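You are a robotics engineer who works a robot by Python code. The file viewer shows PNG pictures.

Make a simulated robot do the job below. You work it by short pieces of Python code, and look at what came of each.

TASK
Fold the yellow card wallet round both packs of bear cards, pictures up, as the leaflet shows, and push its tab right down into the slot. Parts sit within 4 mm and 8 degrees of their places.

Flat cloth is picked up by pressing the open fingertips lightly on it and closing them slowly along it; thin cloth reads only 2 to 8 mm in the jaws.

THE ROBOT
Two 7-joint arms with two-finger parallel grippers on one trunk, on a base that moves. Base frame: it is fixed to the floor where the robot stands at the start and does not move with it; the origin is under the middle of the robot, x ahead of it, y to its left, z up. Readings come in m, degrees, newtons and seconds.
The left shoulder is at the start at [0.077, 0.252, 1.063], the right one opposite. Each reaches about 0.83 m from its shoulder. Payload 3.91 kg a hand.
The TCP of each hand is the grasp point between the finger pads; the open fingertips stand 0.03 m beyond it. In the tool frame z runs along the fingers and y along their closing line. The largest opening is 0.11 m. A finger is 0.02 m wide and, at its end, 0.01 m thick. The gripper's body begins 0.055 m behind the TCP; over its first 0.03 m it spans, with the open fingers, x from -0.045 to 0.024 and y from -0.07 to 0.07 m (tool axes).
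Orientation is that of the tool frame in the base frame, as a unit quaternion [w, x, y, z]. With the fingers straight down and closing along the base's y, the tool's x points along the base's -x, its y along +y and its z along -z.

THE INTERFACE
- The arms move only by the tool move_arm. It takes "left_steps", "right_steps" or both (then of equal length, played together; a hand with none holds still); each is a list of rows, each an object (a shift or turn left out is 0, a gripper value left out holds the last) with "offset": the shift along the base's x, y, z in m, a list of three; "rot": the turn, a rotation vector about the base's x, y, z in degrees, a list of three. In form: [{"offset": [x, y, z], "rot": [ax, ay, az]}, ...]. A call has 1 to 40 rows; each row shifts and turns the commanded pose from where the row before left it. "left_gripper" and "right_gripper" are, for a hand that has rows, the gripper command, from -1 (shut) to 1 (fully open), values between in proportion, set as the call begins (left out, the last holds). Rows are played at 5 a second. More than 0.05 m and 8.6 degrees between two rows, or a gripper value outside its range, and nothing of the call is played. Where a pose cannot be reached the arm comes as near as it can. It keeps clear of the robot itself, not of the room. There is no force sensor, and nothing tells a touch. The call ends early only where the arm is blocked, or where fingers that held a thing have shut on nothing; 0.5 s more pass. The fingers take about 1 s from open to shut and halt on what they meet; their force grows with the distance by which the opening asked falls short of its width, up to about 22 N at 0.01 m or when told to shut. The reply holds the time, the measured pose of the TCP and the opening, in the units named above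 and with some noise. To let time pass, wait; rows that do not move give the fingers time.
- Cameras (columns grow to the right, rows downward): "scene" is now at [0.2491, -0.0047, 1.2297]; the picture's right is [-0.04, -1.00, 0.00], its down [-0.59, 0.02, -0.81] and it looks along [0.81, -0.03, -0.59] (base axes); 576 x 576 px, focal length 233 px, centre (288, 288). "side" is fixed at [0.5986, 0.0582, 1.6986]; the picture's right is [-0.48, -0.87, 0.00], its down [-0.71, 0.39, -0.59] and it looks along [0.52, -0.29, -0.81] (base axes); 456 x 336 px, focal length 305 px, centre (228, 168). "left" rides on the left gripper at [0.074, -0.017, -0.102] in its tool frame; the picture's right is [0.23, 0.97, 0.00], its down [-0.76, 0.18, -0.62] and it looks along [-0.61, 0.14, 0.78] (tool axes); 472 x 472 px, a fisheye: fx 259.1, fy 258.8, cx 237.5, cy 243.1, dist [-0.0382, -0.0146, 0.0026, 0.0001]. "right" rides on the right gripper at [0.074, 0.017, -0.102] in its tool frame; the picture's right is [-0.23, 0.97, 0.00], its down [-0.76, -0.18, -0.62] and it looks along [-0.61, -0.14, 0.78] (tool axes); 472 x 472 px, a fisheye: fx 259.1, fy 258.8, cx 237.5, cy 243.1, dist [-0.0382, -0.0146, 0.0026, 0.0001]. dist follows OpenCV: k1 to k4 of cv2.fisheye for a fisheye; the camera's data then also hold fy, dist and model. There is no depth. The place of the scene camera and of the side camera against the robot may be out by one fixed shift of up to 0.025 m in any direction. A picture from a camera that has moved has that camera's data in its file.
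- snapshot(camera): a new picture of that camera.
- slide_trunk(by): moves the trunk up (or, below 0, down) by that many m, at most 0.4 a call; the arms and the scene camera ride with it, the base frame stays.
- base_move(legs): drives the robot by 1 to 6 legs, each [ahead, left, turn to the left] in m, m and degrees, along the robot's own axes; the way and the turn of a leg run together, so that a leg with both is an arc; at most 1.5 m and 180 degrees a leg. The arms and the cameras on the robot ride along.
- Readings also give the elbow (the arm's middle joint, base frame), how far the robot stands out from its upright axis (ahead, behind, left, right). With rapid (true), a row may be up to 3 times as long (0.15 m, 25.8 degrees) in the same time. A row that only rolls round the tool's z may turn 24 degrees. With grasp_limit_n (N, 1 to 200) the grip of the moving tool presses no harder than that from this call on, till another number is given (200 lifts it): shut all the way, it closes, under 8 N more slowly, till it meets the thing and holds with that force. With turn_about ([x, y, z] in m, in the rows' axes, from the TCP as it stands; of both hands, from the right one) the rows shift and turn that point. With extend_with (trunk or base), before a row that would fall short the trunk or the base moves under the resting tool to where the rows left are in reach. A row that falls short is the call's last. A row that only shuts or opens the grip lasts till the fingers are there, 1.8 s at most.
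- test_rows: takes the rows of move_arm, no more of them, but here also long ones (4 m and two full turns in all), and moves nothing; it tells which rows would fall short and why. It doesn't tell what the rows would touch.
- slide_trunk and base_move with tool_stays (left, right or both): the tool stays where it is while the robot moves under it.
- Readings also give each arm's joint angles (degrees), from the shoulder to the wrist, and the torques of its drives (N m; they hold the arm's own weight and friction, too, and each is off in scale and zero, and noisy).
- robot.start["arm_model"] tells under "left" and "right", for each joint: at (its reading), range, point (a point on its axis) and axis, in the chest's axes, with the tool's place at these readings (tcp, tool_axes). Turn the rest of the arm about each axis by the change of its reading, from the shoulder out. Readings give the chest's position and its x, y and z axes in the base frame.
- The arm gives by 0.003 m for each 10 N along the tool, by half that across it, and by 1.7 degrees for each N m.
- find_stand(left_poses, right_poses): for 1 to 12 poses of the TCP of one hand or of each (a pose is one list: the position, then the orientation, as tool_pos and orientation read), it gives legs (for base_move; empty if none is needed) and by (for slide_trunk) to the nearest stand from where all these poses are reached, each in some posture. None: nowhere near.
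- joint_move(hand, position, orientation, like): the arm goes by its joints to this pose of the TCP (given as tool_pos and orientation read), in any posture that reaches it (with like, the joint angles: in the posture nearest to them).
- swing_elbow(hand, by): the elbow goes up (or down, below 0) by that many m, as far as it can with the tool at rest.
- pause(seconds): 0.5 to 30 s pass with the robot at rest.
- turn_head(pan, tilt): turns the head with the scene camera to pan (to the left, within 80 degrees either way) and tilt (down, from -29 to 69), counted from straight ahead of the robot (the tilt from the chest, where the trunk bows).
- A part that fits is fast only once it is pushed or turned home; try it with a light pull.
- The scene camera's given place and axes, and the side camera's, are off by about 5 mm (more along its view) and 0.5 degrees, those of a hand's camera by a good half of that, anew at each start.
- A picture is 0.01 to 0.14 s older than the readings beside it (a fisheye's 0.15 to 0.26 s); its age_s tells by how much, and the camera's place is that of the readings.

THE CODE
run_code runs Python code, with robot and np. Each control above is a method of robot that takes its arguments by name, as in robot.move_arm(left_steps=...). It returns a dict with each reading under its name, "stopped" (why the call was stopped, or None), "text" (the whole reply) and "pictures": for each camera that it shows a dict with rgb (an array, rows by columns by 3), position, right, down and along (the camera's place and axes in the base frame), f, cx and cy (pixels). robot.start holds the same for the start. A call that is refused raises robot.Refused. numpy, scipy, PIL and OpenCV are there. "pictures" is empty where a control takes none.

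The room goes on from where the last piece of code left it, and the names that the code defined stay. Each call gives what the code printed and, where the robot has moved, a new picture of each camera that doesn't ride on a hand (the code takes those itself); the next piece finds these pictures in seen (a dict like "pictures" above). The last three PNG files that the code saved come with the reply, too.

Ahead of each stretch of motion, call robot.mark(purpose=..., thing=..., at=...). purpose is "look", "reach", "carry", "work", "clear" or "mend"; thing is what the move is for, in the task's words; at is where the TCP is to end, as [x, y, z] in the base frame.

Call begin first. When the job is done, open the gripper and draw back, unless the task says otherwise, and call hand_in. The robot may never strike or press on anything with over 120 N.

Request:
begin()

```text
The code runs in /workdir/runs/start0.
clock: 0.0
left_tool_pos: [0.3975, 0.1705, 1.0442]
left_orientation: [0.0, 0.0, 1.0, 0.0]
left_gripper_width: 0.11
left_joint angles: [125.8, 39.1, -60.9, 120.0, -70.5, 115.2, -93.9]
left_joint torques: [15.12, -0.91, 6.73, 0.03, 0.11, 0.33, 0.06]
left_elbow: [0.3488, 0.4417, 1.0942]
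right_tool_pos: [0.3419, -0.1284, 1.0612]
right_orientation: [0.0, 0.0, 1.0, -0.001]
right_gripper_width: 0.1096
right_joint angles: [127.9, 30.6, -57.3, 125.2, -63.5, 115.2, -77.9]
right_joint torques: [14.21, -0.36, 6.57, -2.06, 0.0, -0.02, -0.01]
right_elbow: [0.3731, -0.3991, 1.1105]
trunk travel left (down, up): [-0.325, 0.189]
robot x, y, heading: [-0.0013, 0.0013, 0.1]
stands out: [0.448, 0.311, 0.516, 0.475]
chest position: [0.0601, -0.0006, 1.0732]
chest axes: [[0.8459, 0.0, -0.5333], [0.0, 1.0, 0.0], [0.5333, 0.0, 0.8459]]
head pan, tilt: [-2.4, 36.0]
at 0 s; pictures: scene, side
```

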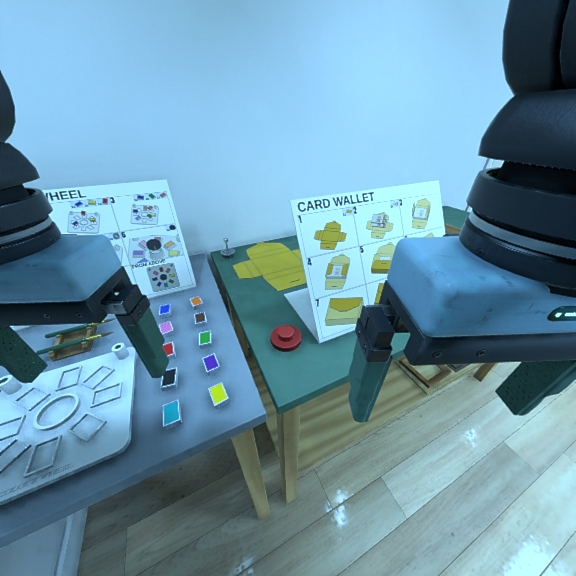

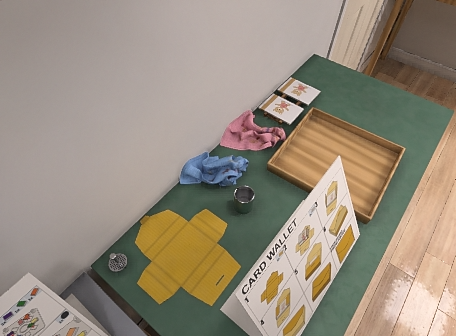

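```python
from PIL import Image
import cv2, json
print(robot.start.keys())
print(robot.start['arm_model'])
P=robot.start['pictures']
for k,p in P.items():
    print(k,{a:b for a,b in p.items() if a!='rgb'})
def save(p,name,box=None,s=3):
    im=Image.fromarray(p['rgb'] if isinstance(p,dict) else p)
    if box: im=im.crop(box)
    im=im.resize((int(im.width*s),int(im.height*s)),Image.LANCZOS); im.save(name)
save(P['scene'],'a.png',(200,160,480,400),4)
save(P['side'],'b.png',None,3)
```

```text
dict_keys(['stopped', 'text', 'clock', 'left_tool_pos', 'left_orientation', 'left_gripper_width', 'left_joint angles', 'left_joint torques', 'left_elbow', 'right_tool_pos', 'right_orientation', 'right_gripper_width', 'right_joint angles', 'right_joint torques', 'right_elbow', 'trunk travel left (down, up)', 'robot x, y, heading', 'stands out', 'chest position', 'chest axes', 'head pan, tilt', 'pictures', 'arm_model'])
{'left': {'at': [125.84, 39.06, -60.93, 120.03, -70.48, 115.16, -93.9], 'range': [[-66.0, 170.0], [-23.0, 147.0], [-147.0, 147.0], [2.0, 144.0], [-164.0, 164.0], [-115.0, 115.0], [-172.0, 172.0]], 'point': [[0.02, 0.182, 0.0], [0.02, 0.252, 0.0], [0.0828, 0.3149, 0.0454], [0.2343, 0.4414, 0.1728], [0.236, 0.3588, 0.234], [0.1995, 0.1702, 0.316], [0.2288, 0.1702, 0.2695]], 'axis': [[0.0, -1.0, 0.0], [-0.5855, 0.0, 0.8107], [-0.6295, -0.6302, -0.4546], [0.7599, -0.3772, -0.5293], [0.1747, 0.9029, -0.3927], [0.844, 0.0681, 0.532], [-0.5332, 0.0002, 0.846]], 'slides': [False, False, False, False, False, False, False], 'tcp': [0.3008, 0.1701, 0.1553], 'tool_axes': [[-0.846, -0.0001, -0.5332], [0.0, 1.0, -0.0002], [0.5332, -0.0002, -0.846]]}, 'right': {'at': [127.92, 30.63, -57.29, 125.24, -63.49, 115.16, -77.93], 'range': [[-66.0, 170.0], [-23.0, 147.0], [-147.0, 147.0], [2.0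, 144.0], [-164.0, 164.0], [-115.0, 115.0], [-172.0, 172.0]], 'point': [[0.02, -0.182, 0.0], [0.02, -0.252, 0.0], [0.0878, -0.3029, 0.0528], [0.2461, -0.3998, 0.1967], [0.2248, -0.3128, 0.247], [0.144, -0.1278, 0.3009], [0.1734, -0.1278, 0.2544]], 'axis': [[0.0, -1.0, 0.0], [0.6146, 0.0, -0.7889], [0.6788, -0.5095, 0.5288], [-0.7343, -0.465, 0.4946], [-0.3867, 0.8853, 0.2582], [-0.827, -0.209, -0.5219], [0.5338, -0.0005, -0.8456]], 'slides': [False, False, False, False, False, False, False], 'tcp': [0.2455, -0.1279, 0.1402], 'tool_axes': [[-0.8456, 0.0002, -0.5338], [0.0005, 1.0, -0.0003], [0.5338, -0.0005, -0.8456]]}}
scene {'position': array([ 0.2491, -0.0047,  1.2297]), 'right': array([-0.0424, -0.9991,  0.    ]), 'down': array([-0.5873,  0.0249, -0.809 ]), 'along': array([ 0.8083, -0.0343, -0.5878]), 'f': 233.1, 'cx': 288.0, 'cy': 288.0, 'age_s': 0.04}
right {'position': array([ 0.2695, -0.1098,  1.1644]), 'right': array([ 2.274e-01,  9.738e-01, -3.000e-04]), 'down': array([ 0.7618, -0.1777,  0.6229]), 'along': array([ 0.6065, -0.1419, -0.7823]), 'f': 259.1, 'cx': 237.5, 'cy': 243.1, 'fy': 258.8, 'dist': array([-0.0382, -0.0146,  0.0026,  0.0001]), 'model': 'fisheye', 'age_s': 0.178}
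left {'position': array([0.3233, 0.1526, 1.1462]), 'right': array([-0.2283,  0.9736, -0.0013]), 'down': array([0.7616, 0.1795, 0.6227]), 'along': array([ 0.6065,  0.1411, -0.7825]), 'f': 259.1, 'cx': 237.5, 'cy': 243.1, 'fy': 258.8, 'dist': array([-0.0382, -0.0146,  0.0026,  0.0001]), 'model': 'fisheye', 'age_s': 0.175}
side {'position': array([0.5986, 0.0582, 1.6986]), 'right': array([-0.4844, -0.8748,  0.    ]), 'down': array([-0.7064,  0.3911, -0.5899]), 'along': array([ 0.5161, -0.2857, -0.8075]), 'f': 305.0, 'cx': 228.0, 'cy': 168.0, 'age_s': 0.086}
at 0 s; pictures: a.png, b.png
```

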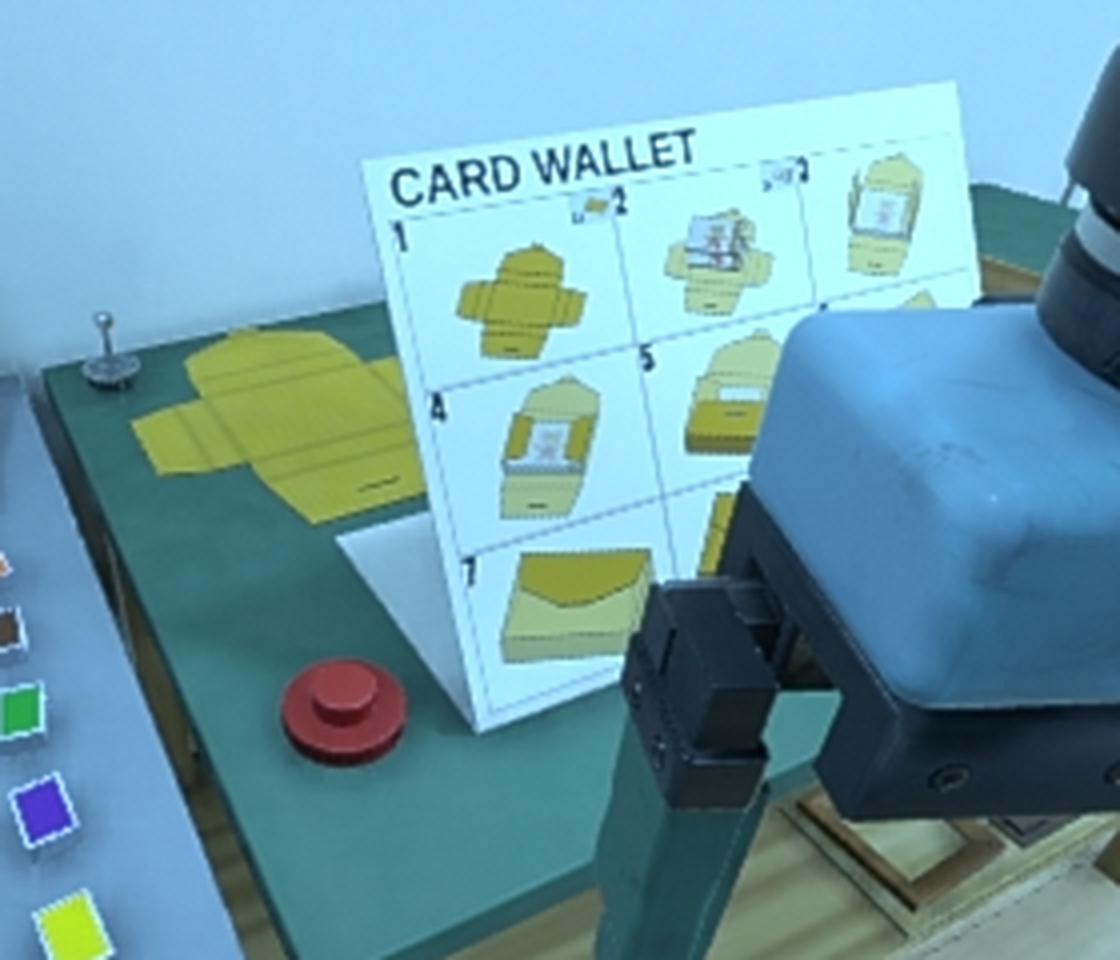

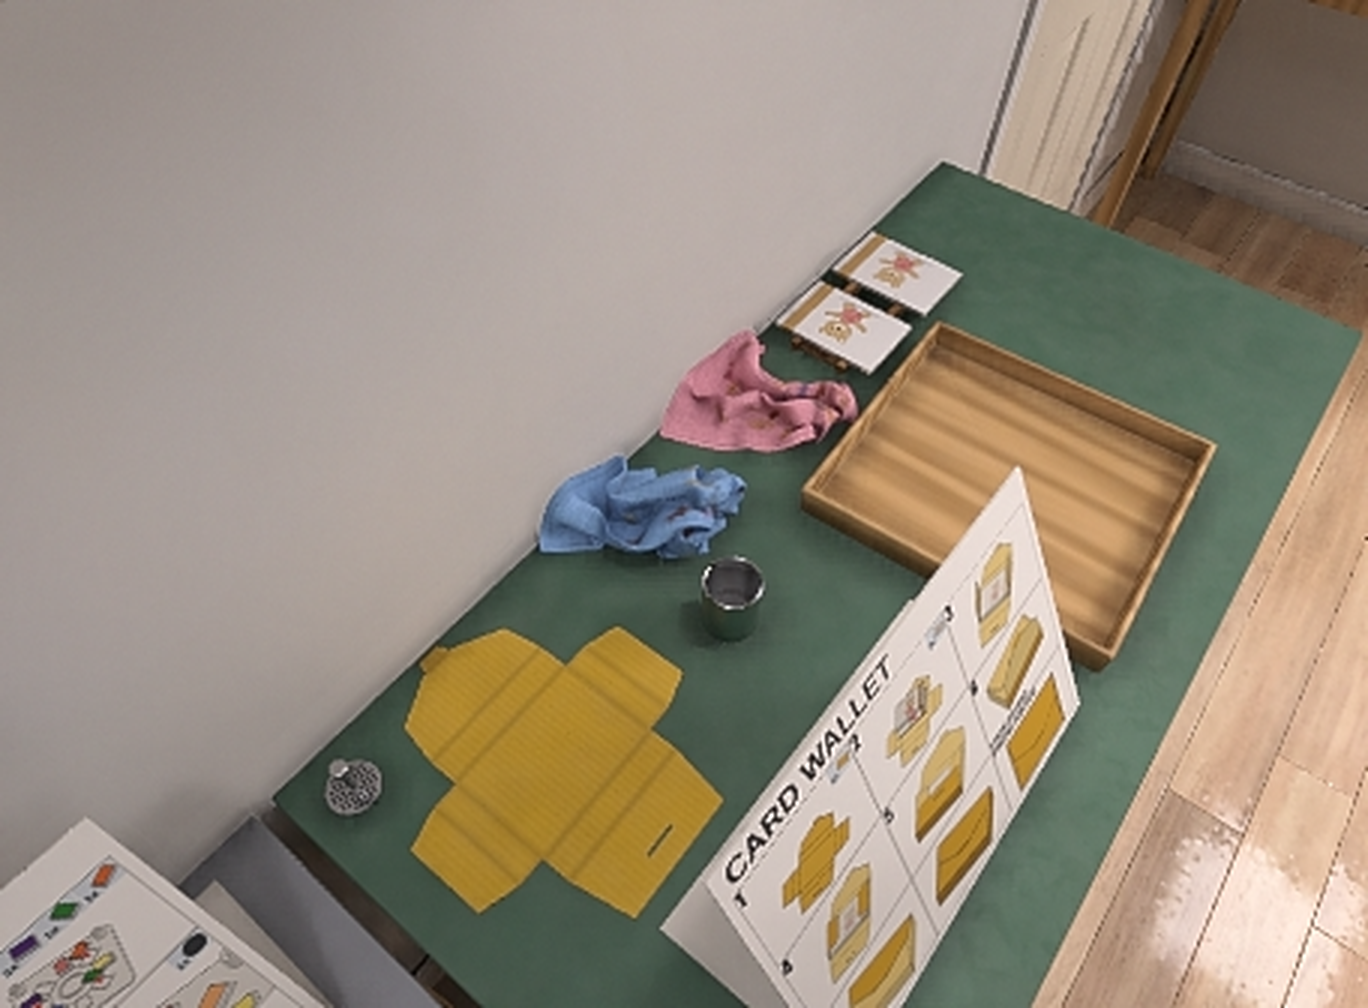

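```python
save(P['right'],'a.png',None,2.5)
save(P['left'],'b.png',None,2.5)
save(P['scene'],'c.png',None,2)
```

```text
at 0 s; pictures: a.png, b.png, c.png
```

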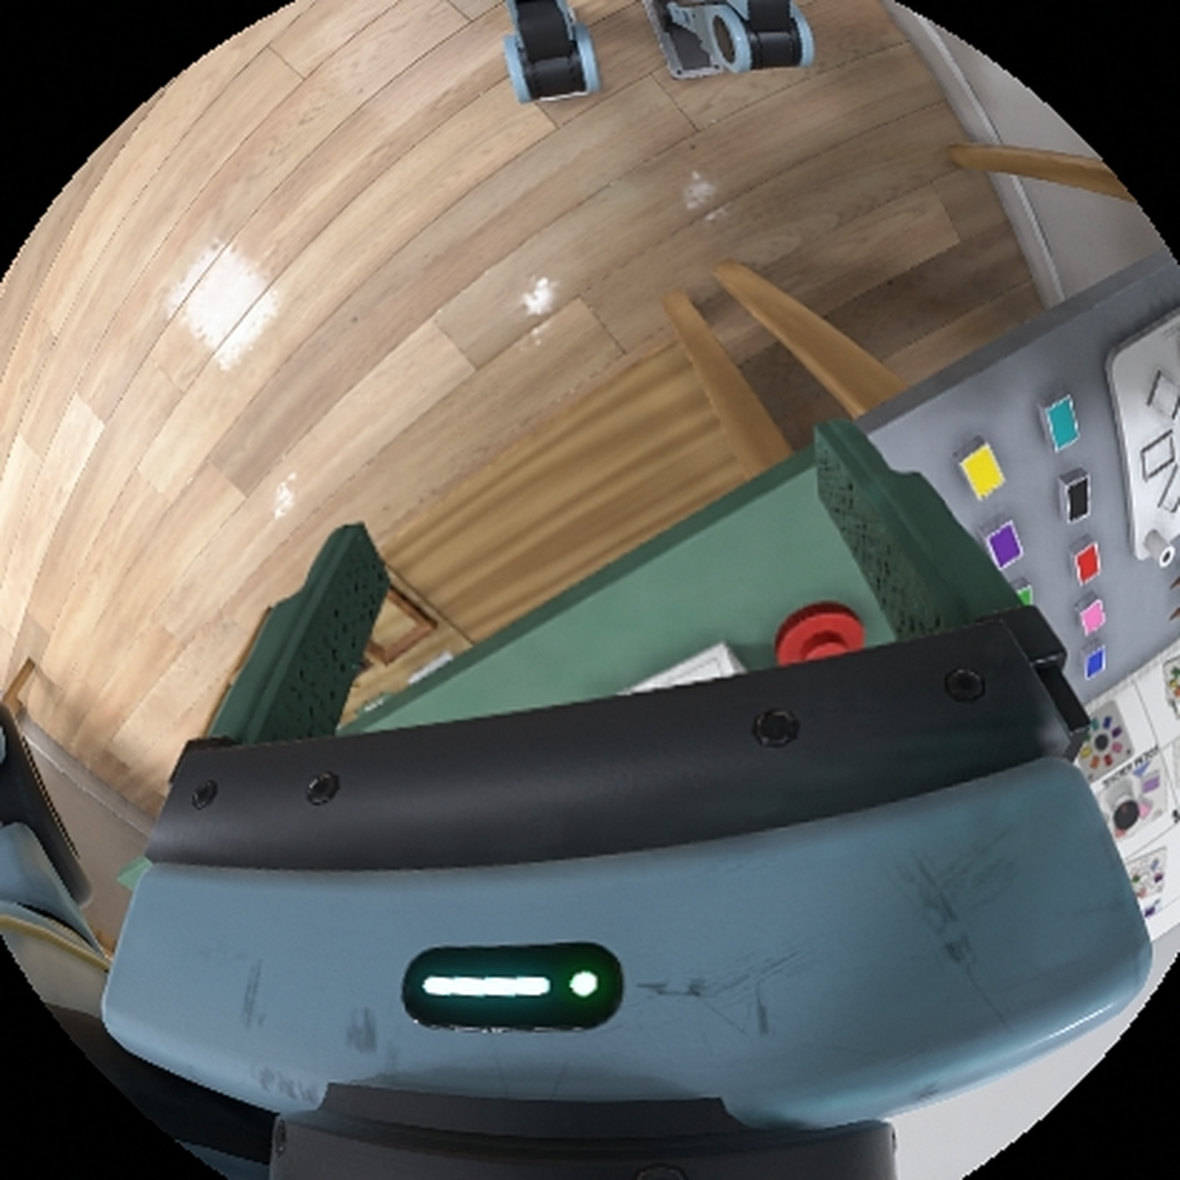

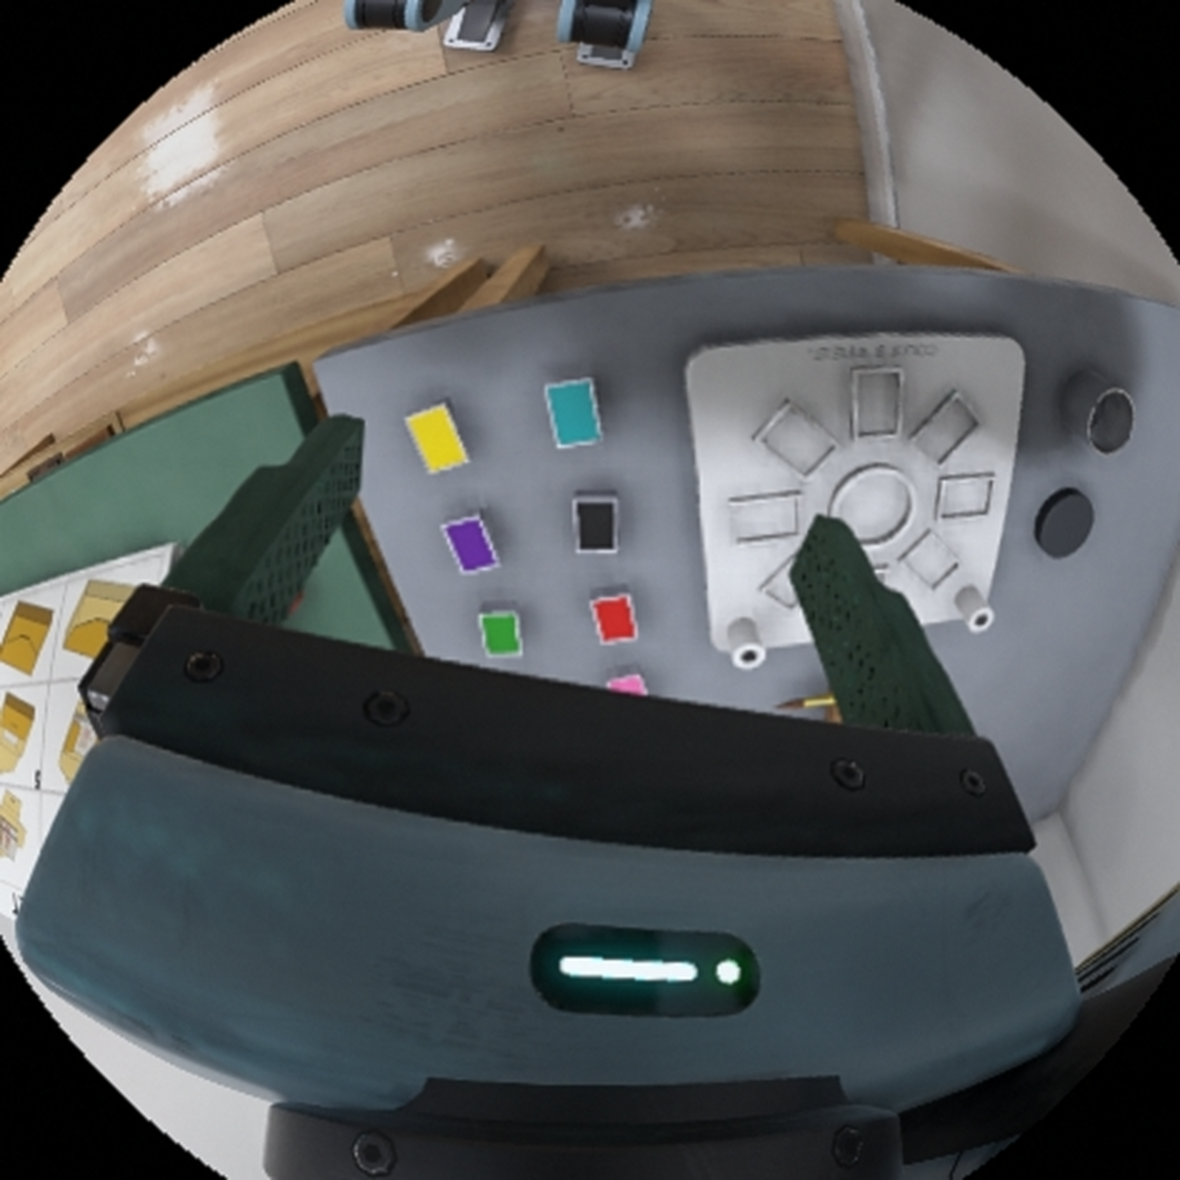

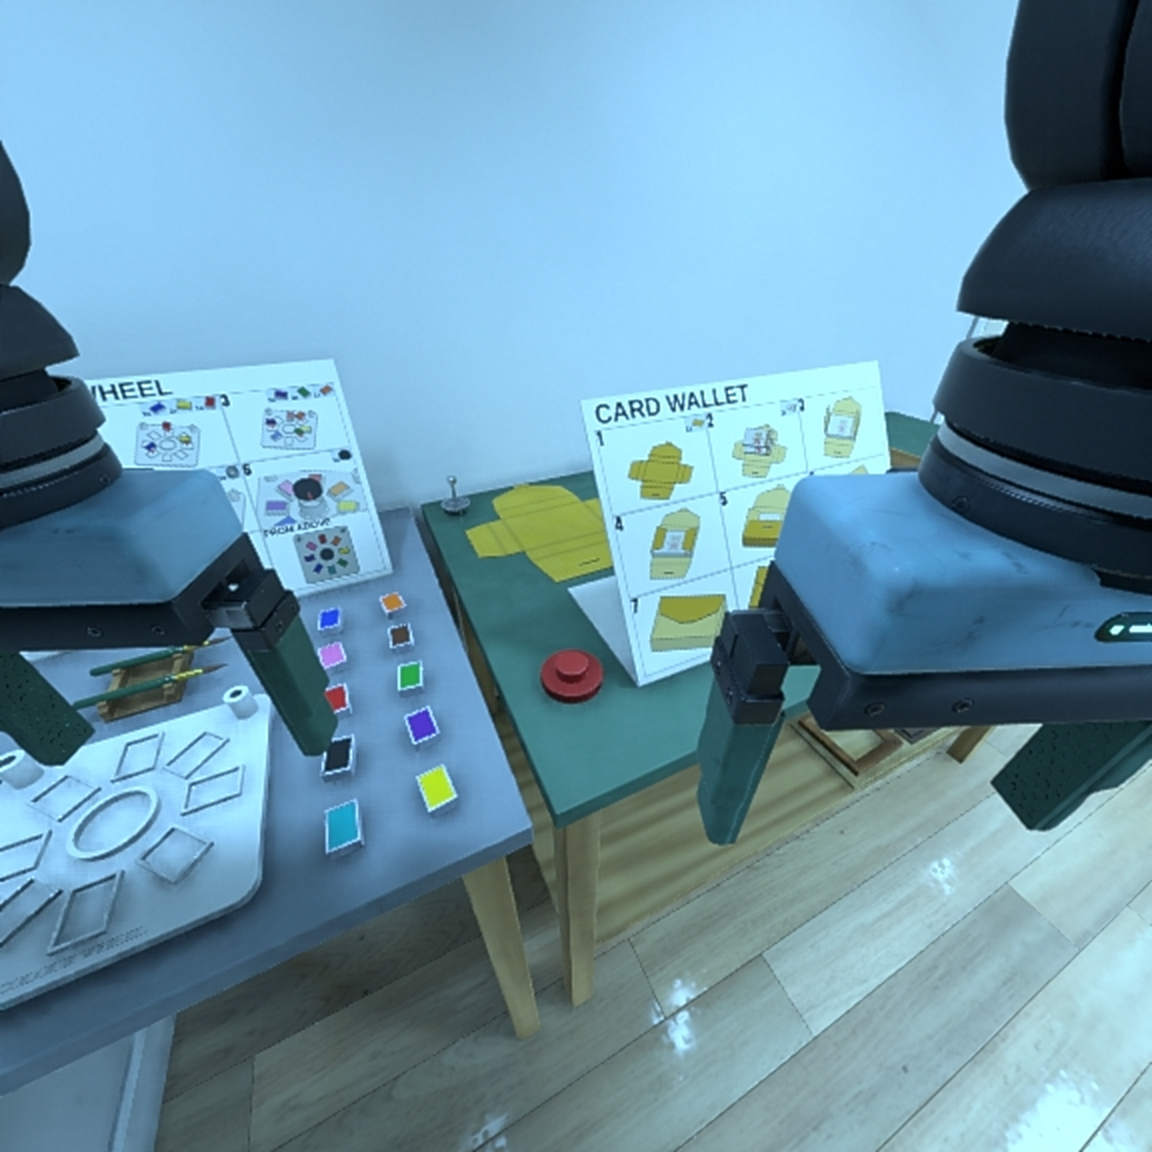

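```python
from scipy.spatial.transform import Rotation as Rot
np.set_printoptions(precision=4,suppress=True,linewidth=150)
def ray(p,uv):
    u,v=uv
    x=(u-p['cx'])/p['f']; y=(v-p['cy'])/p.get('fy',p['f'])
    if p.get('model')=='fisheye':
        td=np.hypot(x,y); k=p['dist']; t=td
        for _ in range(20):
            t=t-(t*(1+k[0]*t**2+k[1]*t**4+k[2]*t**6+k[3]*t**8)-td)/(1+3*k[0]*t**2+5*k[1]*t**4+7*k[2]*t**6+9*k[3]*t**8)
        d=np.array([np.sin(t)*x/max(td,1e-9),np.sin(t)*y/max(td,1e-9),np.cos(t)])
    else: d=np.array([x,y,1.])
    d=d[0]*p['right']+d[1]*p['down']+d[2]*p['along']
    return np.array(p['position']),d/np.linalg.norm(d)
def proj(p,X):
    X=np.atleast_2d(X)-p['position']
    x=X@p['right'];y=X@p['down'];z=X@p['along']
    if p.get('model')=='fisheye':
        r=np.hypot(x,y);t=np.arctan2(r,z);k=p['dist']
        td=t*(1+k[0]*t**2+k[1]*t**4+k[2]*t**6+k[3]*t**8)
        return np.stack([p['cx']+p['f']*td*x/np.maximum(r,1e-9),p['cy']+p['fy']*td*y/np.maximum(r,1e-9)],-1)
    return np.stack([p['cx']+p['f']*x/z,p['cy']+p['f']*y/z],-1)
def onz(p,uv,z):
    o,d=ray(p,uv); return o+d*(z-o[2])/d[2]
def tri(*obs):
    A=np.zeros((3,3));b=np.zeros(3);rs=[]
    for p,uv in obs:
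        o,d=ray(p,uv);M=np.eye(3)-np.outer(d,d);A+=M;b+=M@o;rs.append((o,M))
    X=np.linalg.solve(A,b)
    return X,[round(float(np.linalg.norm(M@(X-o))),4) for o,M in rs]
sc=lambda u,v:(200+u/4,160+v/4); sd=lambda u,v:(u/3,v/3)
for n,a,b in [('lf1',(131,424),(412,848)),('lf2',(157,474),(478,913)),('ff',(314,524),(637,918)),('tcorner',(42,370),(272,800)),('leafTL',(360,160),(706,880)),('leafTR',(955,82),(1018,466)),('foot',(335,538),(660,930)),('slotL',(358,491),(648,857)),('slotR',(399,480),(672,825))]:
    print(n,*tri((P['scene'],sc(*a)),(P['side'],sd(*b))))
```

```text
lf1 [0.9326 0.1564 0.8292] [0.0044, 0.0044]
lf2 [0.8493 0.1235 0.8334] [0.0043, 0.0043]
ff [0.7766 0.0033 0.836 ] [0.0036, 0.0036]
tcorner [1.0423 0.2575 0.8253] [0.0061, 0.0061]
leafTL [ 0.7207 -0.0269  1.1001] [0.0018, 0.0018]
leafTR [ 0.8799 -0.4181  1.1004] [0.0015, 0.0015]
foot [ 0.758  -0.0103  0.8374] [0.0043, 0.0043]
slotL [ 0.818  -0.0295  0.8347] [0.0039, 0.0039]
slotR [ 0.8328 -0.0619  0.8337] [0.0032, 0.0032]
at 0 s; pictures: none, as the robot has not moved
```

```python
def ortho(p,z,c,ang,w,h,res,grid=0.05,name=None,labels=True):
    # picture up = direction ang, right = ang-90
    a=np.radians(ang); f=np.array([np.cos(a),np.sin(a),0]); r=np.array([np.sin(a),-np.cos(a),0])
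    W=int(w/res);H=int(h/res)
    jj,ii=np.meshgrid(np.arange(W),np.arange(H))
    X=np.array([c[0],c[1],z])+((jj-W/2)*res)[...,None]*r+((H/2-ii)*res)[...,None]*f
    uv=proj(p,X.reshape(-1,3)).reshape(H,W,2).astype(np.float32)
    im=cv2.remap(np.ascontiguousarray(p['rgb']),uv[...,0]-0.5,uv[...,1]-0.5,cv2.INTER_CUBIC)
    if grid:
        ov=im.copy()
        for k in range(-int(w/2/grid),int(w/2/grid)+1):
            x=int(round(W/2+k*grid/res));cv2.line(ov,(x,0),(x,H),(255,255,255),1)
        for k in range(-int(h/2/grid),int(h/2/grid)+1):
            y=int(round(H/2-k*grid/res));cv2.line(ov,(0,y),(W,y),(255,255,255),1)
        im=cv2.addWeighted(im,0.75,ov,0.25,0)
        for k in range(-int(w/2/grid),int(w/2/grid)+1):
            x=int(round(W/2+k*grid/res));cv2.putText(im,'%d'%round(k*grid*1000),(x+2,12),0,0.4,(255,0,0),1)
        for k in range(-int(h/2/grid),int(h/2/grid)+1):
            y=int(round(H/2-k*grid/res));cv2.putText(im,'%d'%round(k*grid*1000),(2,y-2),0,0.4,(255,0,0),1)
    if name: Image.fromarray(im).save(name)
    return im
S=P['side']
for n,b in [('backL',(272,800)),('backR',(943,161)),('frontR',(1362,328)),('front',(1030,1000)),('cup',(730,625)),('pack1',(845,328)),('pack2',(897,275)),('leafBR',(1082,708))]:
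    print(n,onz(S,sd(*b),0.833))
print(onz(P['scene'],(277.5,407),0.833),onz(P['scene'],(320,343),0.833))
ortho(S,0.833,(1.0,-0.4),23,1.6,0.9,0.00125,0.1,'a.png');
save(S,'b.png',(215,145,370,336),6)
```

```text
backL [1.0371 0.2617 0.833 ]
backR [ 1.549  -0.9455  0.833 ]
frontR [ 0.9641 -1.2004  0.833 ]
front [ 0.5602 -0.2524  0.833 ]
cup [ 0.988  -0.2135  0.833 ]
pack1 [ 1.3054 -0.5839  0.833 ]
pack2 [ 1.3596 -0.7121  0.833 ]
leafBR [ 0.7349 -0.4755  0.833 ]
[0.4514 0.0046 0.833 ] [ 0.5873 -0.0891  0.833 ]
at 0 s; pictures: a.png, b.png
```

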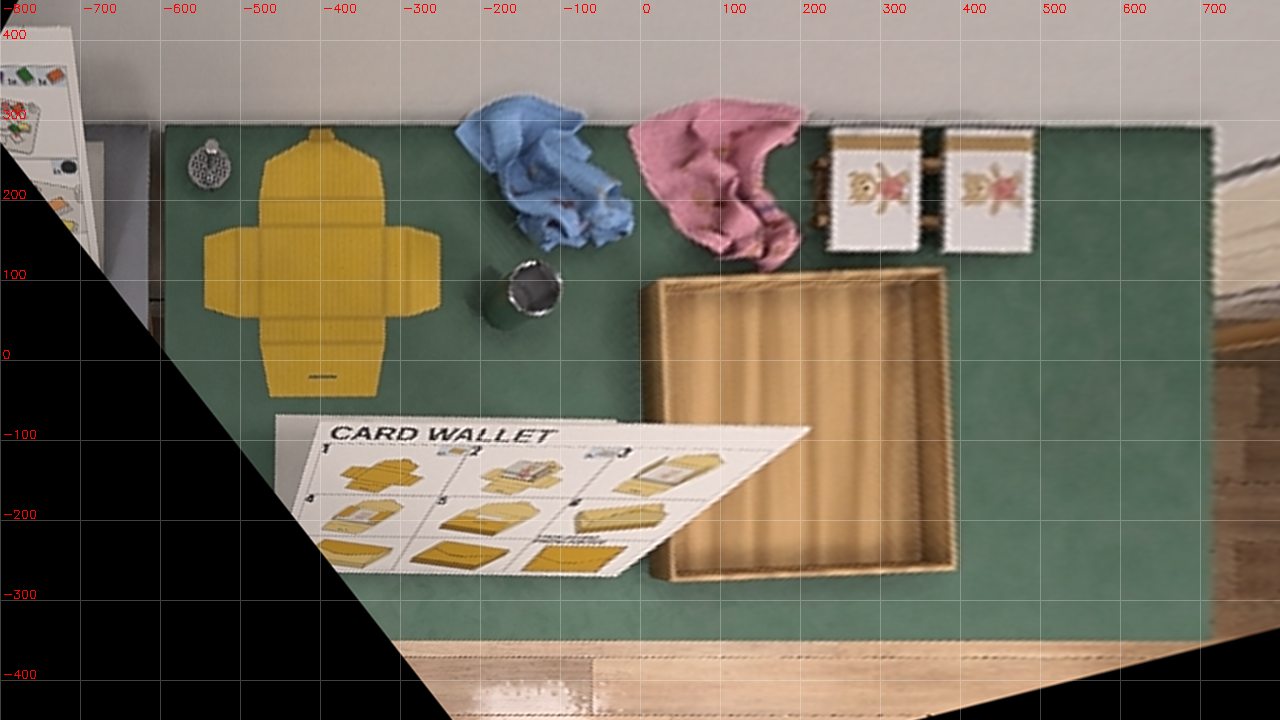

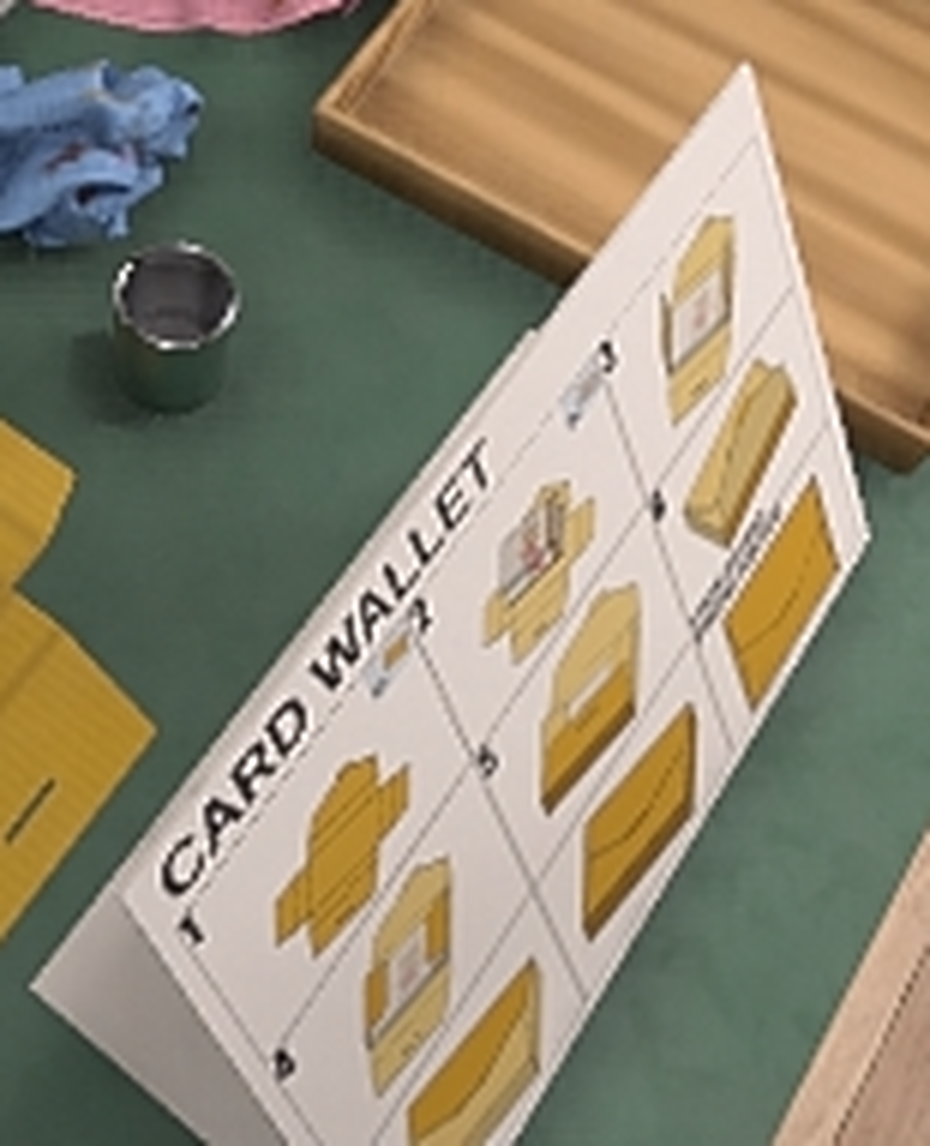

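```python
R_,L_=P['right'],P['left']
q=lambda u,v:(u/2.5,v/2.5)
print('knee R',tri((R_,q(555,98)),(L_,q(392,28))))
print('knee L',tri((R_,q(775,68)),(L_,q(602,47))))
print('foot L',tri((R_,q(697,77)),(L_,q(605,66))), onz(L_,q(605,66),0.01), onz(L_,q(470,50),0.01))
print('leg',onz(R_,q(678,295),0),onz(P['scene'],(290,502),0))
TH=23.0
a=np.radians(TH); F=np.array([np.cos(a),np.sin(a),0]); U=np.array([np.sin(a),-np.cos(a),0]); Z=np.array([0,0,1.])
O=np.array([1.0,-0.4,0])-0.397*U+0.11*F
print(O)
def W(u,v,z): return O+u*U+v*F+z*Z
def T(X): X=np.array(X)-O; return np.array([X@U,X@F,X@Z]).T
def quat(Rm): x,y,z,w=Rot.from_matrix(Rm).as_quat(); return [w,x,y,z]
def mat(qq): return Rot.from_quat([qq[1],qq[2],qq[3],qq[0]]).as_matrix()
Rdown=Rot.from_euler('z',TH,degrees=True).as_matrix()@mat([0,0,1,0])
print('robot at',T([0,0,0]))
for nm,X in [('wallet',W(0,0,0.87)),('tab',W(0,0.18,0.865)),('pack',W(0.67,0.08,0.89))]:
    ps=[list(X)+quat(Rdown)]
    print(nm,robot.find_stand(right_poses=ps)['text'])
print(robot.find_stand(right_poses=[list(W(0.15,0,0.865))+quat(Rdown)],left_poses=[list(W(-0.0,0.,0.89))+quat(Rdown)])['text'])
```

```text
knee R (array([ 0.1484, -0.1266,  0.3821]), [0.0026, 0.0026])
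knee L (array([0.1545, 0.1214, 0.4191]), [0.0013, 0.0013])
foot L (array([ 0.0909,  0.1157, -0.0355]), [0.0006, 0.0006]) [0.0993 0.1173 0.01  ] [ 0.1029 -0.1108  0.01  ]
leg [ 0.5112 -0.0123  0.    ] [ 0.4975 -0.0232  0.    ]
[0.9461 0.0084 0.    ]
robot at [-0.3619 -0.8742  0.    ]
wallet legs: [[0.225, -0.15, 0.0], [0.0, 0.0, 60.0]]
by: 0.0
tab legs: [[0.375, -0.375, 0.0], [0.0, 0.0, 90.0]]
by: -0.1
pack legs: [[0.525, -0.6, 0.0], [0.0, 0.0, 60.0]]
by: 0.0
legs: [[0.525, -0.375, 0.0], [0.0, 0.0, 30.0]]
by: 0.1
at 0 s; pictures: scene, side
```

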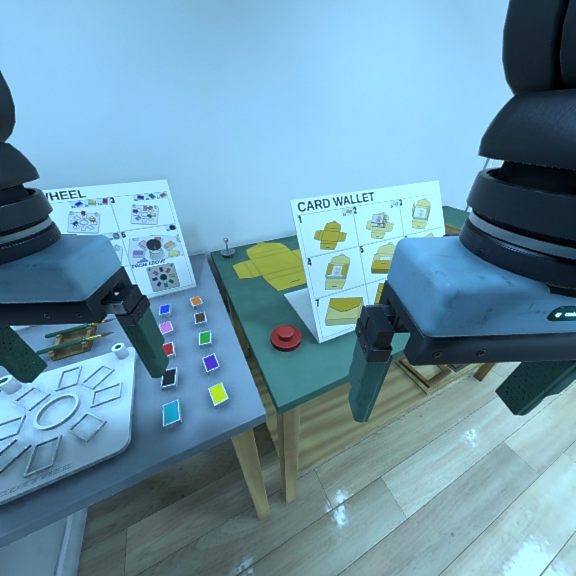

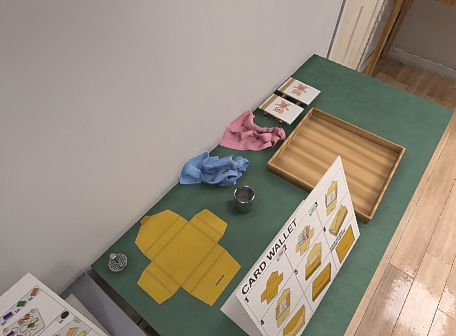

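```python
def show(r):
    global last
    last=r
    print('stopped:',r['stopped'],' t',r.get('clock'))
    for h in ('left','right'):
        Rm=mat(r[h+'_orientation']); B=np.array([U,F,Z])
        print(h,'T',T(r[h+'_tool_pos']),'w',r[h+'_gripper_width'],'x',(B@Rm[:,0]).round(3),'z',(B@Rm[:,2]).round(3),'elb',T(r[h+'_elbow']).round(3))
        print('   q',r[h+'_joint angles'],'tq',r[h+'_joint torques'])
    b=r['robot x, y, heading']
    print('base',T([b[0],b[1],0])[:2],b[2],'trunk',r['trunk travel left (down, up)'],'out',r['stands out'],'chest',T(r['chest position']),r['chest axes'][2])
robot.mark(purpose='reach',thing='packs of bear cards',at=list(W(0.80,0.08,0.90)))
r=robot.slide_trunk(by=0.15); show(r)
```

```text
stopped: None  t 2.4
left T [-0.3632 -0.441   1.1933] w 0.11 x [-0.391 -0.921  0.002] z [-0.001 -0.002 -1.   ] elb [-0.639 -0.414  1.247]
   q [108.9, 37.5, -63.3, 112.4, -76.3, 115.1, -101.6] tq [16.63, -1.81, 7.42, 0.52, 0.14, 0.37, 0.17]
right T [-0.1098 -0.6076  1.2095] w 0.1096 x [-0.389 -0.921  0.   ] z [ 0.002 -0.001 -1.   ] elb [ 0.136 -0.727  1.26 ]
   q [111.3, 31.4, -60.9, 118.8, -69.6, 115.1, -87.0] tq [15.31, -0.74, 7.36, -1.19, 0.1, 0.06, -0.01]
base [-0.3636 -0.8748] 0.1 trunk [-0.475, 0.039] out [0.443, 0.28, 0.508, 0.477] chest [-0.3551 -0.8597  1.2255] [0.2815, 0.0, 0.9596]
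at 2 s; pictures: scene, side
```

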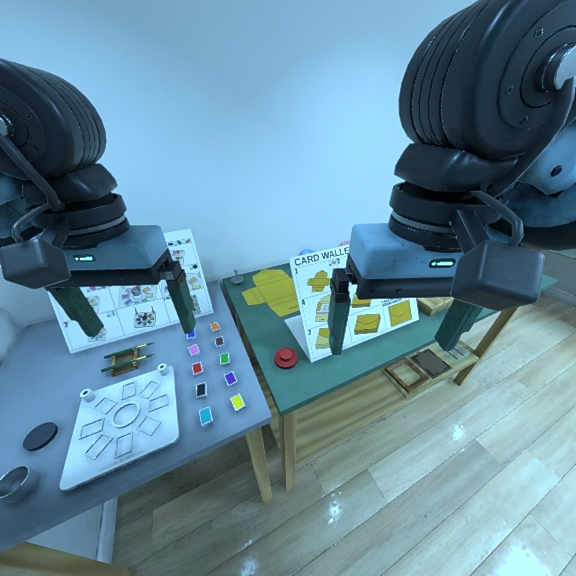

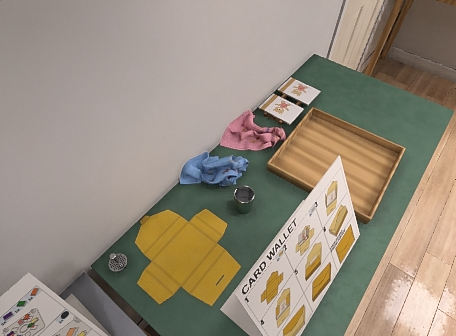

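```python
def snap(c): 
    r=robot.snapshot(camera=c); return r['pictures'][c]
R1=snap('right');L1=snap('left');S1=seen['scene']
save(R1,'a.png',None,2);save(L1,'b.png',None,2);save(S1,'c.png',(280,235,440,375),7)
AM=robot.start['arm_model']
def fk(h,qd,ch=None):
    m=AM[h]; Rm=np.eye(3); t=np.zeros(3); pts=[];axs=[]
    for i in range(7):
        p=np.array(m['point'][i]); ax=np.array(m['axis'][i]); ax=ax/np.linalg.norm(ax)
        pts.append(Rm@p+t); axs.append(Rm@ax)
        Ri=cv2.Rodrigues(ax*np.radians(qd[i]-m['at'][i]))[0]
        t=Rm@(p-Ri@p)+t; Rm=Rm@Ri
    tcp=Rm@np.array(m['tcp'])+t; Rt=Rm@np.array(m['tool_axes']).T
    pts=np.array(pts);axs=np.array(axs)
    if ch is not None:
        cp,cR=ch; tcp=cR@tcp+cp; Rt=cR@Rt; pts=pts@cR.T+cp; axs=axs@cR.T
    return tcp,Rt,pts,axs
def chest(r): return np.array(r['chest position']),np.array(r['chest axes']).T
for h in ('left','right'):
    o=fk(h,r[h+'_joint angles'],chest(r)); print(o[0],r[h+'_tool_pos'],quat(o[1]),o[2][3],r[h+'_elbow'])
print({a:b for a,b in S1.items() if a!='rgb'}, r['head pan, tilt'])
```

```text
[0.3982 0.1689 1.1924] [0.3983, 0.1704, 1.1933] [np.float64(-0.0008897515341957716), np.float64(0.0005006374446210943), np.float64(0.9999994787106833), np.float64(1.681421728649896e-05)] [0.3146 0.4328 1.2458] [0.3156, 0.4349, 1.2468]
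[ 0.3441 -0.1288  1.2097] [0.3439, -0.1279, 1.2095] [np.float64(0.0006492864416088081), np.float64(-0.0005287854275990919), np.float64(0.9999995763510574), np.float64(-0.00038224441626165585)] [ 0.3306 -0.4036  1.2601] [0.3303, -0.4009, 1.2596]
{'position': array([ 0.1728, -0.0047,  1.3998]), 'right': array([-0.0424, -0.9991,  0.0001]), 'down': array([-0.5879,  0.0249, -0.8086]), 'along': array([ 0.8078, -0.0343, -0.5884]), 'f': 233.1, 'cx': 288.0, 'cy': 288.0, 'age_s': 0.025} [-2.4, 36.0]
at 2 s; pictures: a.png, b.png, c.png
```

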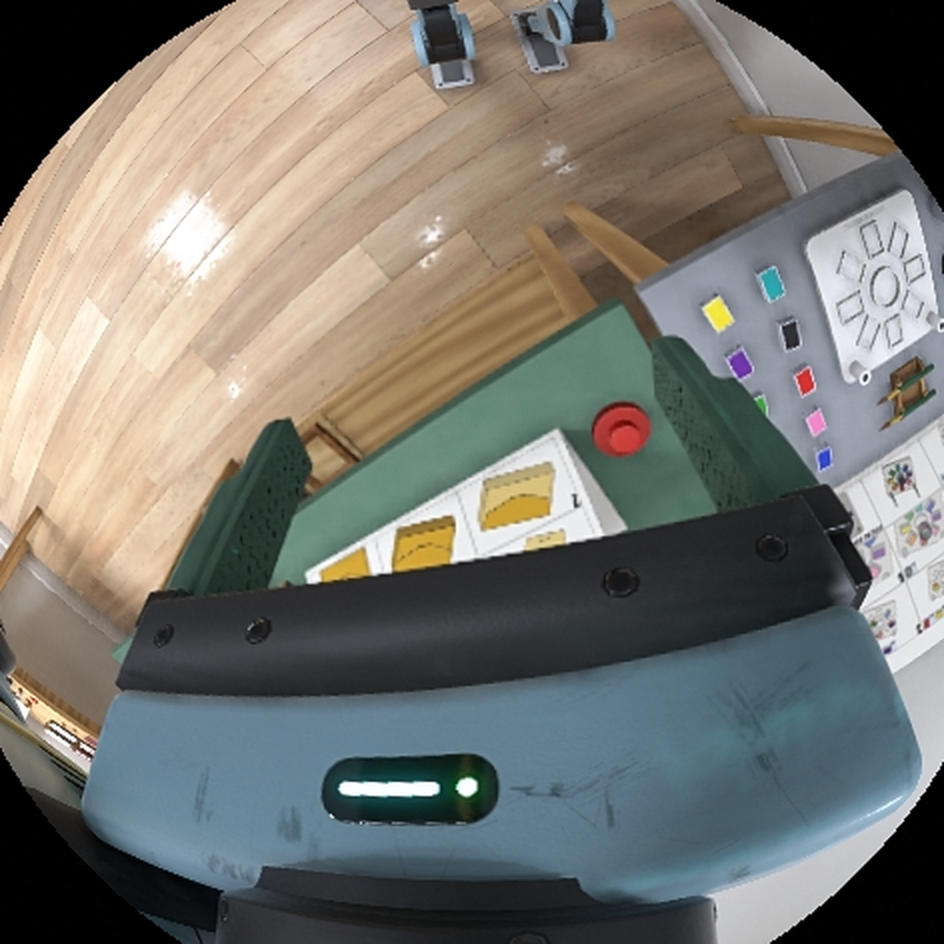

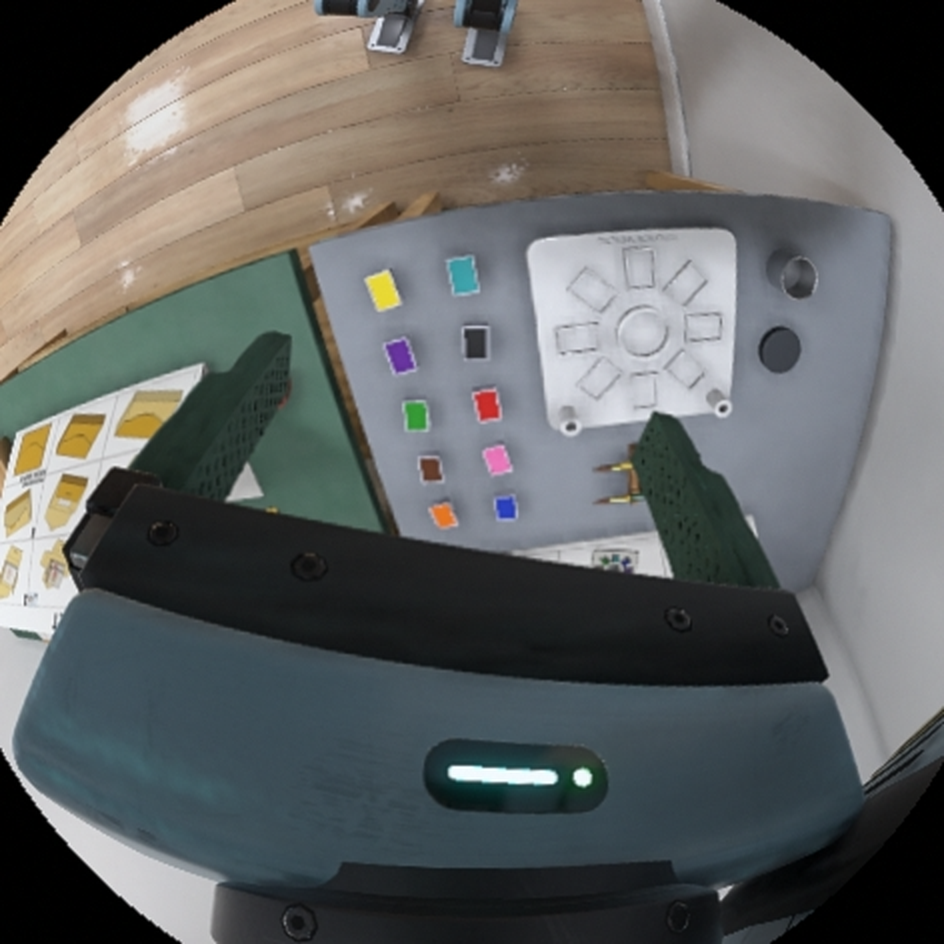

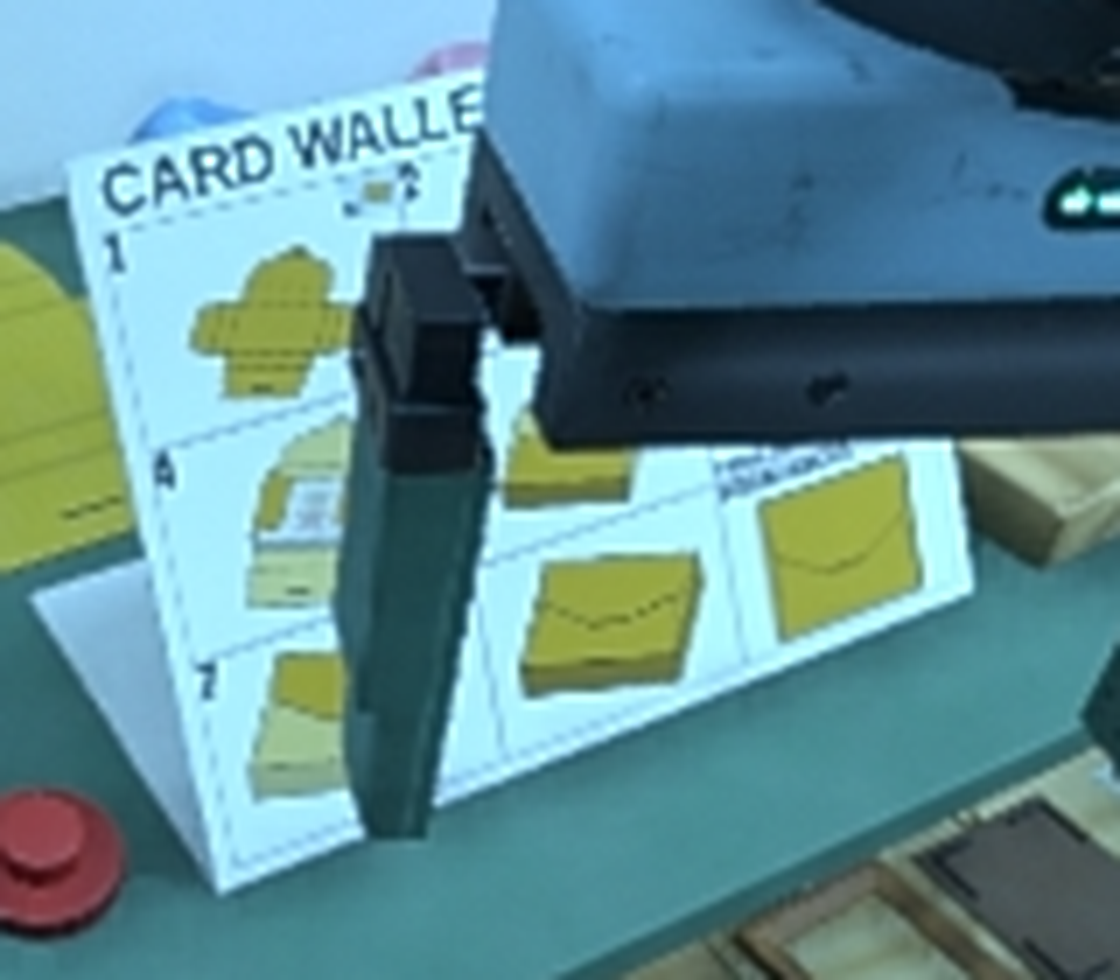

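```python
h2=lambda u,v:(u/2,v/2)
X,e=tri((R_,q(722,643)),(R1,h2(558,428)),(L_,q(177,543)),(L1,h2(205,363)));print('leaf BL',T(X),e)
X,e=tri((R1,h2(622,303)),(L_,q(294,368)),(L1,h2(290,252)));print('table FL',T(X),e)
X,e=tri((R1,h2(635,289)),(L_,q(313,363)),(L1,h2(309,247)));print('gray FR',T(X),e)
print('gray FL',T(onz(L1,h2(890,215),X[2])))
print('knee',tri((R1,h2(585,40)),(L1,h2(485,30))))
for z in (0.1,0.2,0.3): print('shelf',z,T(onz(R1,h2(400,340),z)),T(onz(R_,q(520,440),z)),T(onz(P['scene'],(350,440),z)))
```

```text
leaf BL [-0.0494 -0.3667  0.8207] [0.0005, 0.0029, 0.0025, 0.0009]
table FL [-0.1845 -0.4528  0.8072] [0.0038, 0.0045, 0.0028]
gray FR [-0.2031 -0.4546  0.8083] [0.0011, 0.0005, 0.0012]
gray FL [-0.8619 -0.4539  0.8083]
knee (array([0.0971, 0.1175, 0.3992]), [0.0017, 0.0017])
shelf 0.1 [ 0.2905 -0.3788  0.1   ] [ 0.2249 -0.3721  0.1   ] [ 0.1682 -0.373   0.1   ]
shelf 0.2 [ 0.2538 -0.4026  0.2   ] [ 0.1891 -0.4     0.2   ] [ 0.1303 -0.3973  0.2   ]
shelf 0.3 [ 0.2171 -0.4264  0.3   ] [ 0.1534 -0.4279  0.3   ] [ 0.0923 -0.4215  0.3   ]
at 2 s; pictures: none, as the robot has not moved
```

```python
def leg_to(u,v,hd,frm=None):
    b=frm if frm is not None else last['robot x, y, heading']
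    d=W(u,v,0)[:2]-np.array(b[:2]); h=np.radians(b[2])
    d=np.array([[np.cos(h),np.sin(h)],[-np.sin(h),np.cos(h)]])@d
    t=np.radians(hd-b[2])
    if abs(t)>1e-4:
        V=np.array([[np.sin(t),-(1-np.cos(t))],[1-np.cos(t),np.sin(t)]])/t; d=np.linalg.solve(V,d)
    return [float(d[0]),float(d[1]),float(hd-b[2])]
lg=leg_to(0.04,-0.67,TH);print(lg)
r=robot.base_move(legs=[lg]);show(r)
R2=snap('right');L2=snap('left');S2=snap('scene')
save(R2['rgb'][::-1,::-1].copy(),'a.png',None,2.5);save(L2['rgb'][::-1,::-1].copy(),'b.png',None,2.5)
```

```text
[0.28273057086990755, -0.3572824429093353, 22.9]
stopped: None  t 6.0
left T [-0.1273 -0.2718  1.1942] w 0.11 x [-0.001 -1.    -0.001] z [-0.004  0.001 -1.   ] elb [-0.39  -0.358  1.247]
   q [109.0, 37.5, -63.3, 112.4, -76.3, 115.2, -101.5] tq [15.86, -0.91, 7.06, 0.27, 0.03, 0.34, 0.09]
right T [ 0.1704 -0.3249  1.2112] w 0.1096 x [-0.001 -1.    -0.002] z [ 0.     0.002 -1.   ] elb [ 0.443 -0.338  1.26 ]
   q [111.4, 31.3, -60.8, 118.9, -69.5, 115.1, -86.8] tq [14.92, -0.59, 7.34, -1.54, -0.02, -0.05, -0.03]
base [ 0.0431 -0.6658] 23.0 trunk [-0.475, 0.04] out [0.443, 0.28, 0.507, 0.478] chest [ 0.0429 -0.6543  1.2259] [0.2595, 0.109, 0.9596]
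at 6 s; pictures: scene, side, a.png, b.png
```

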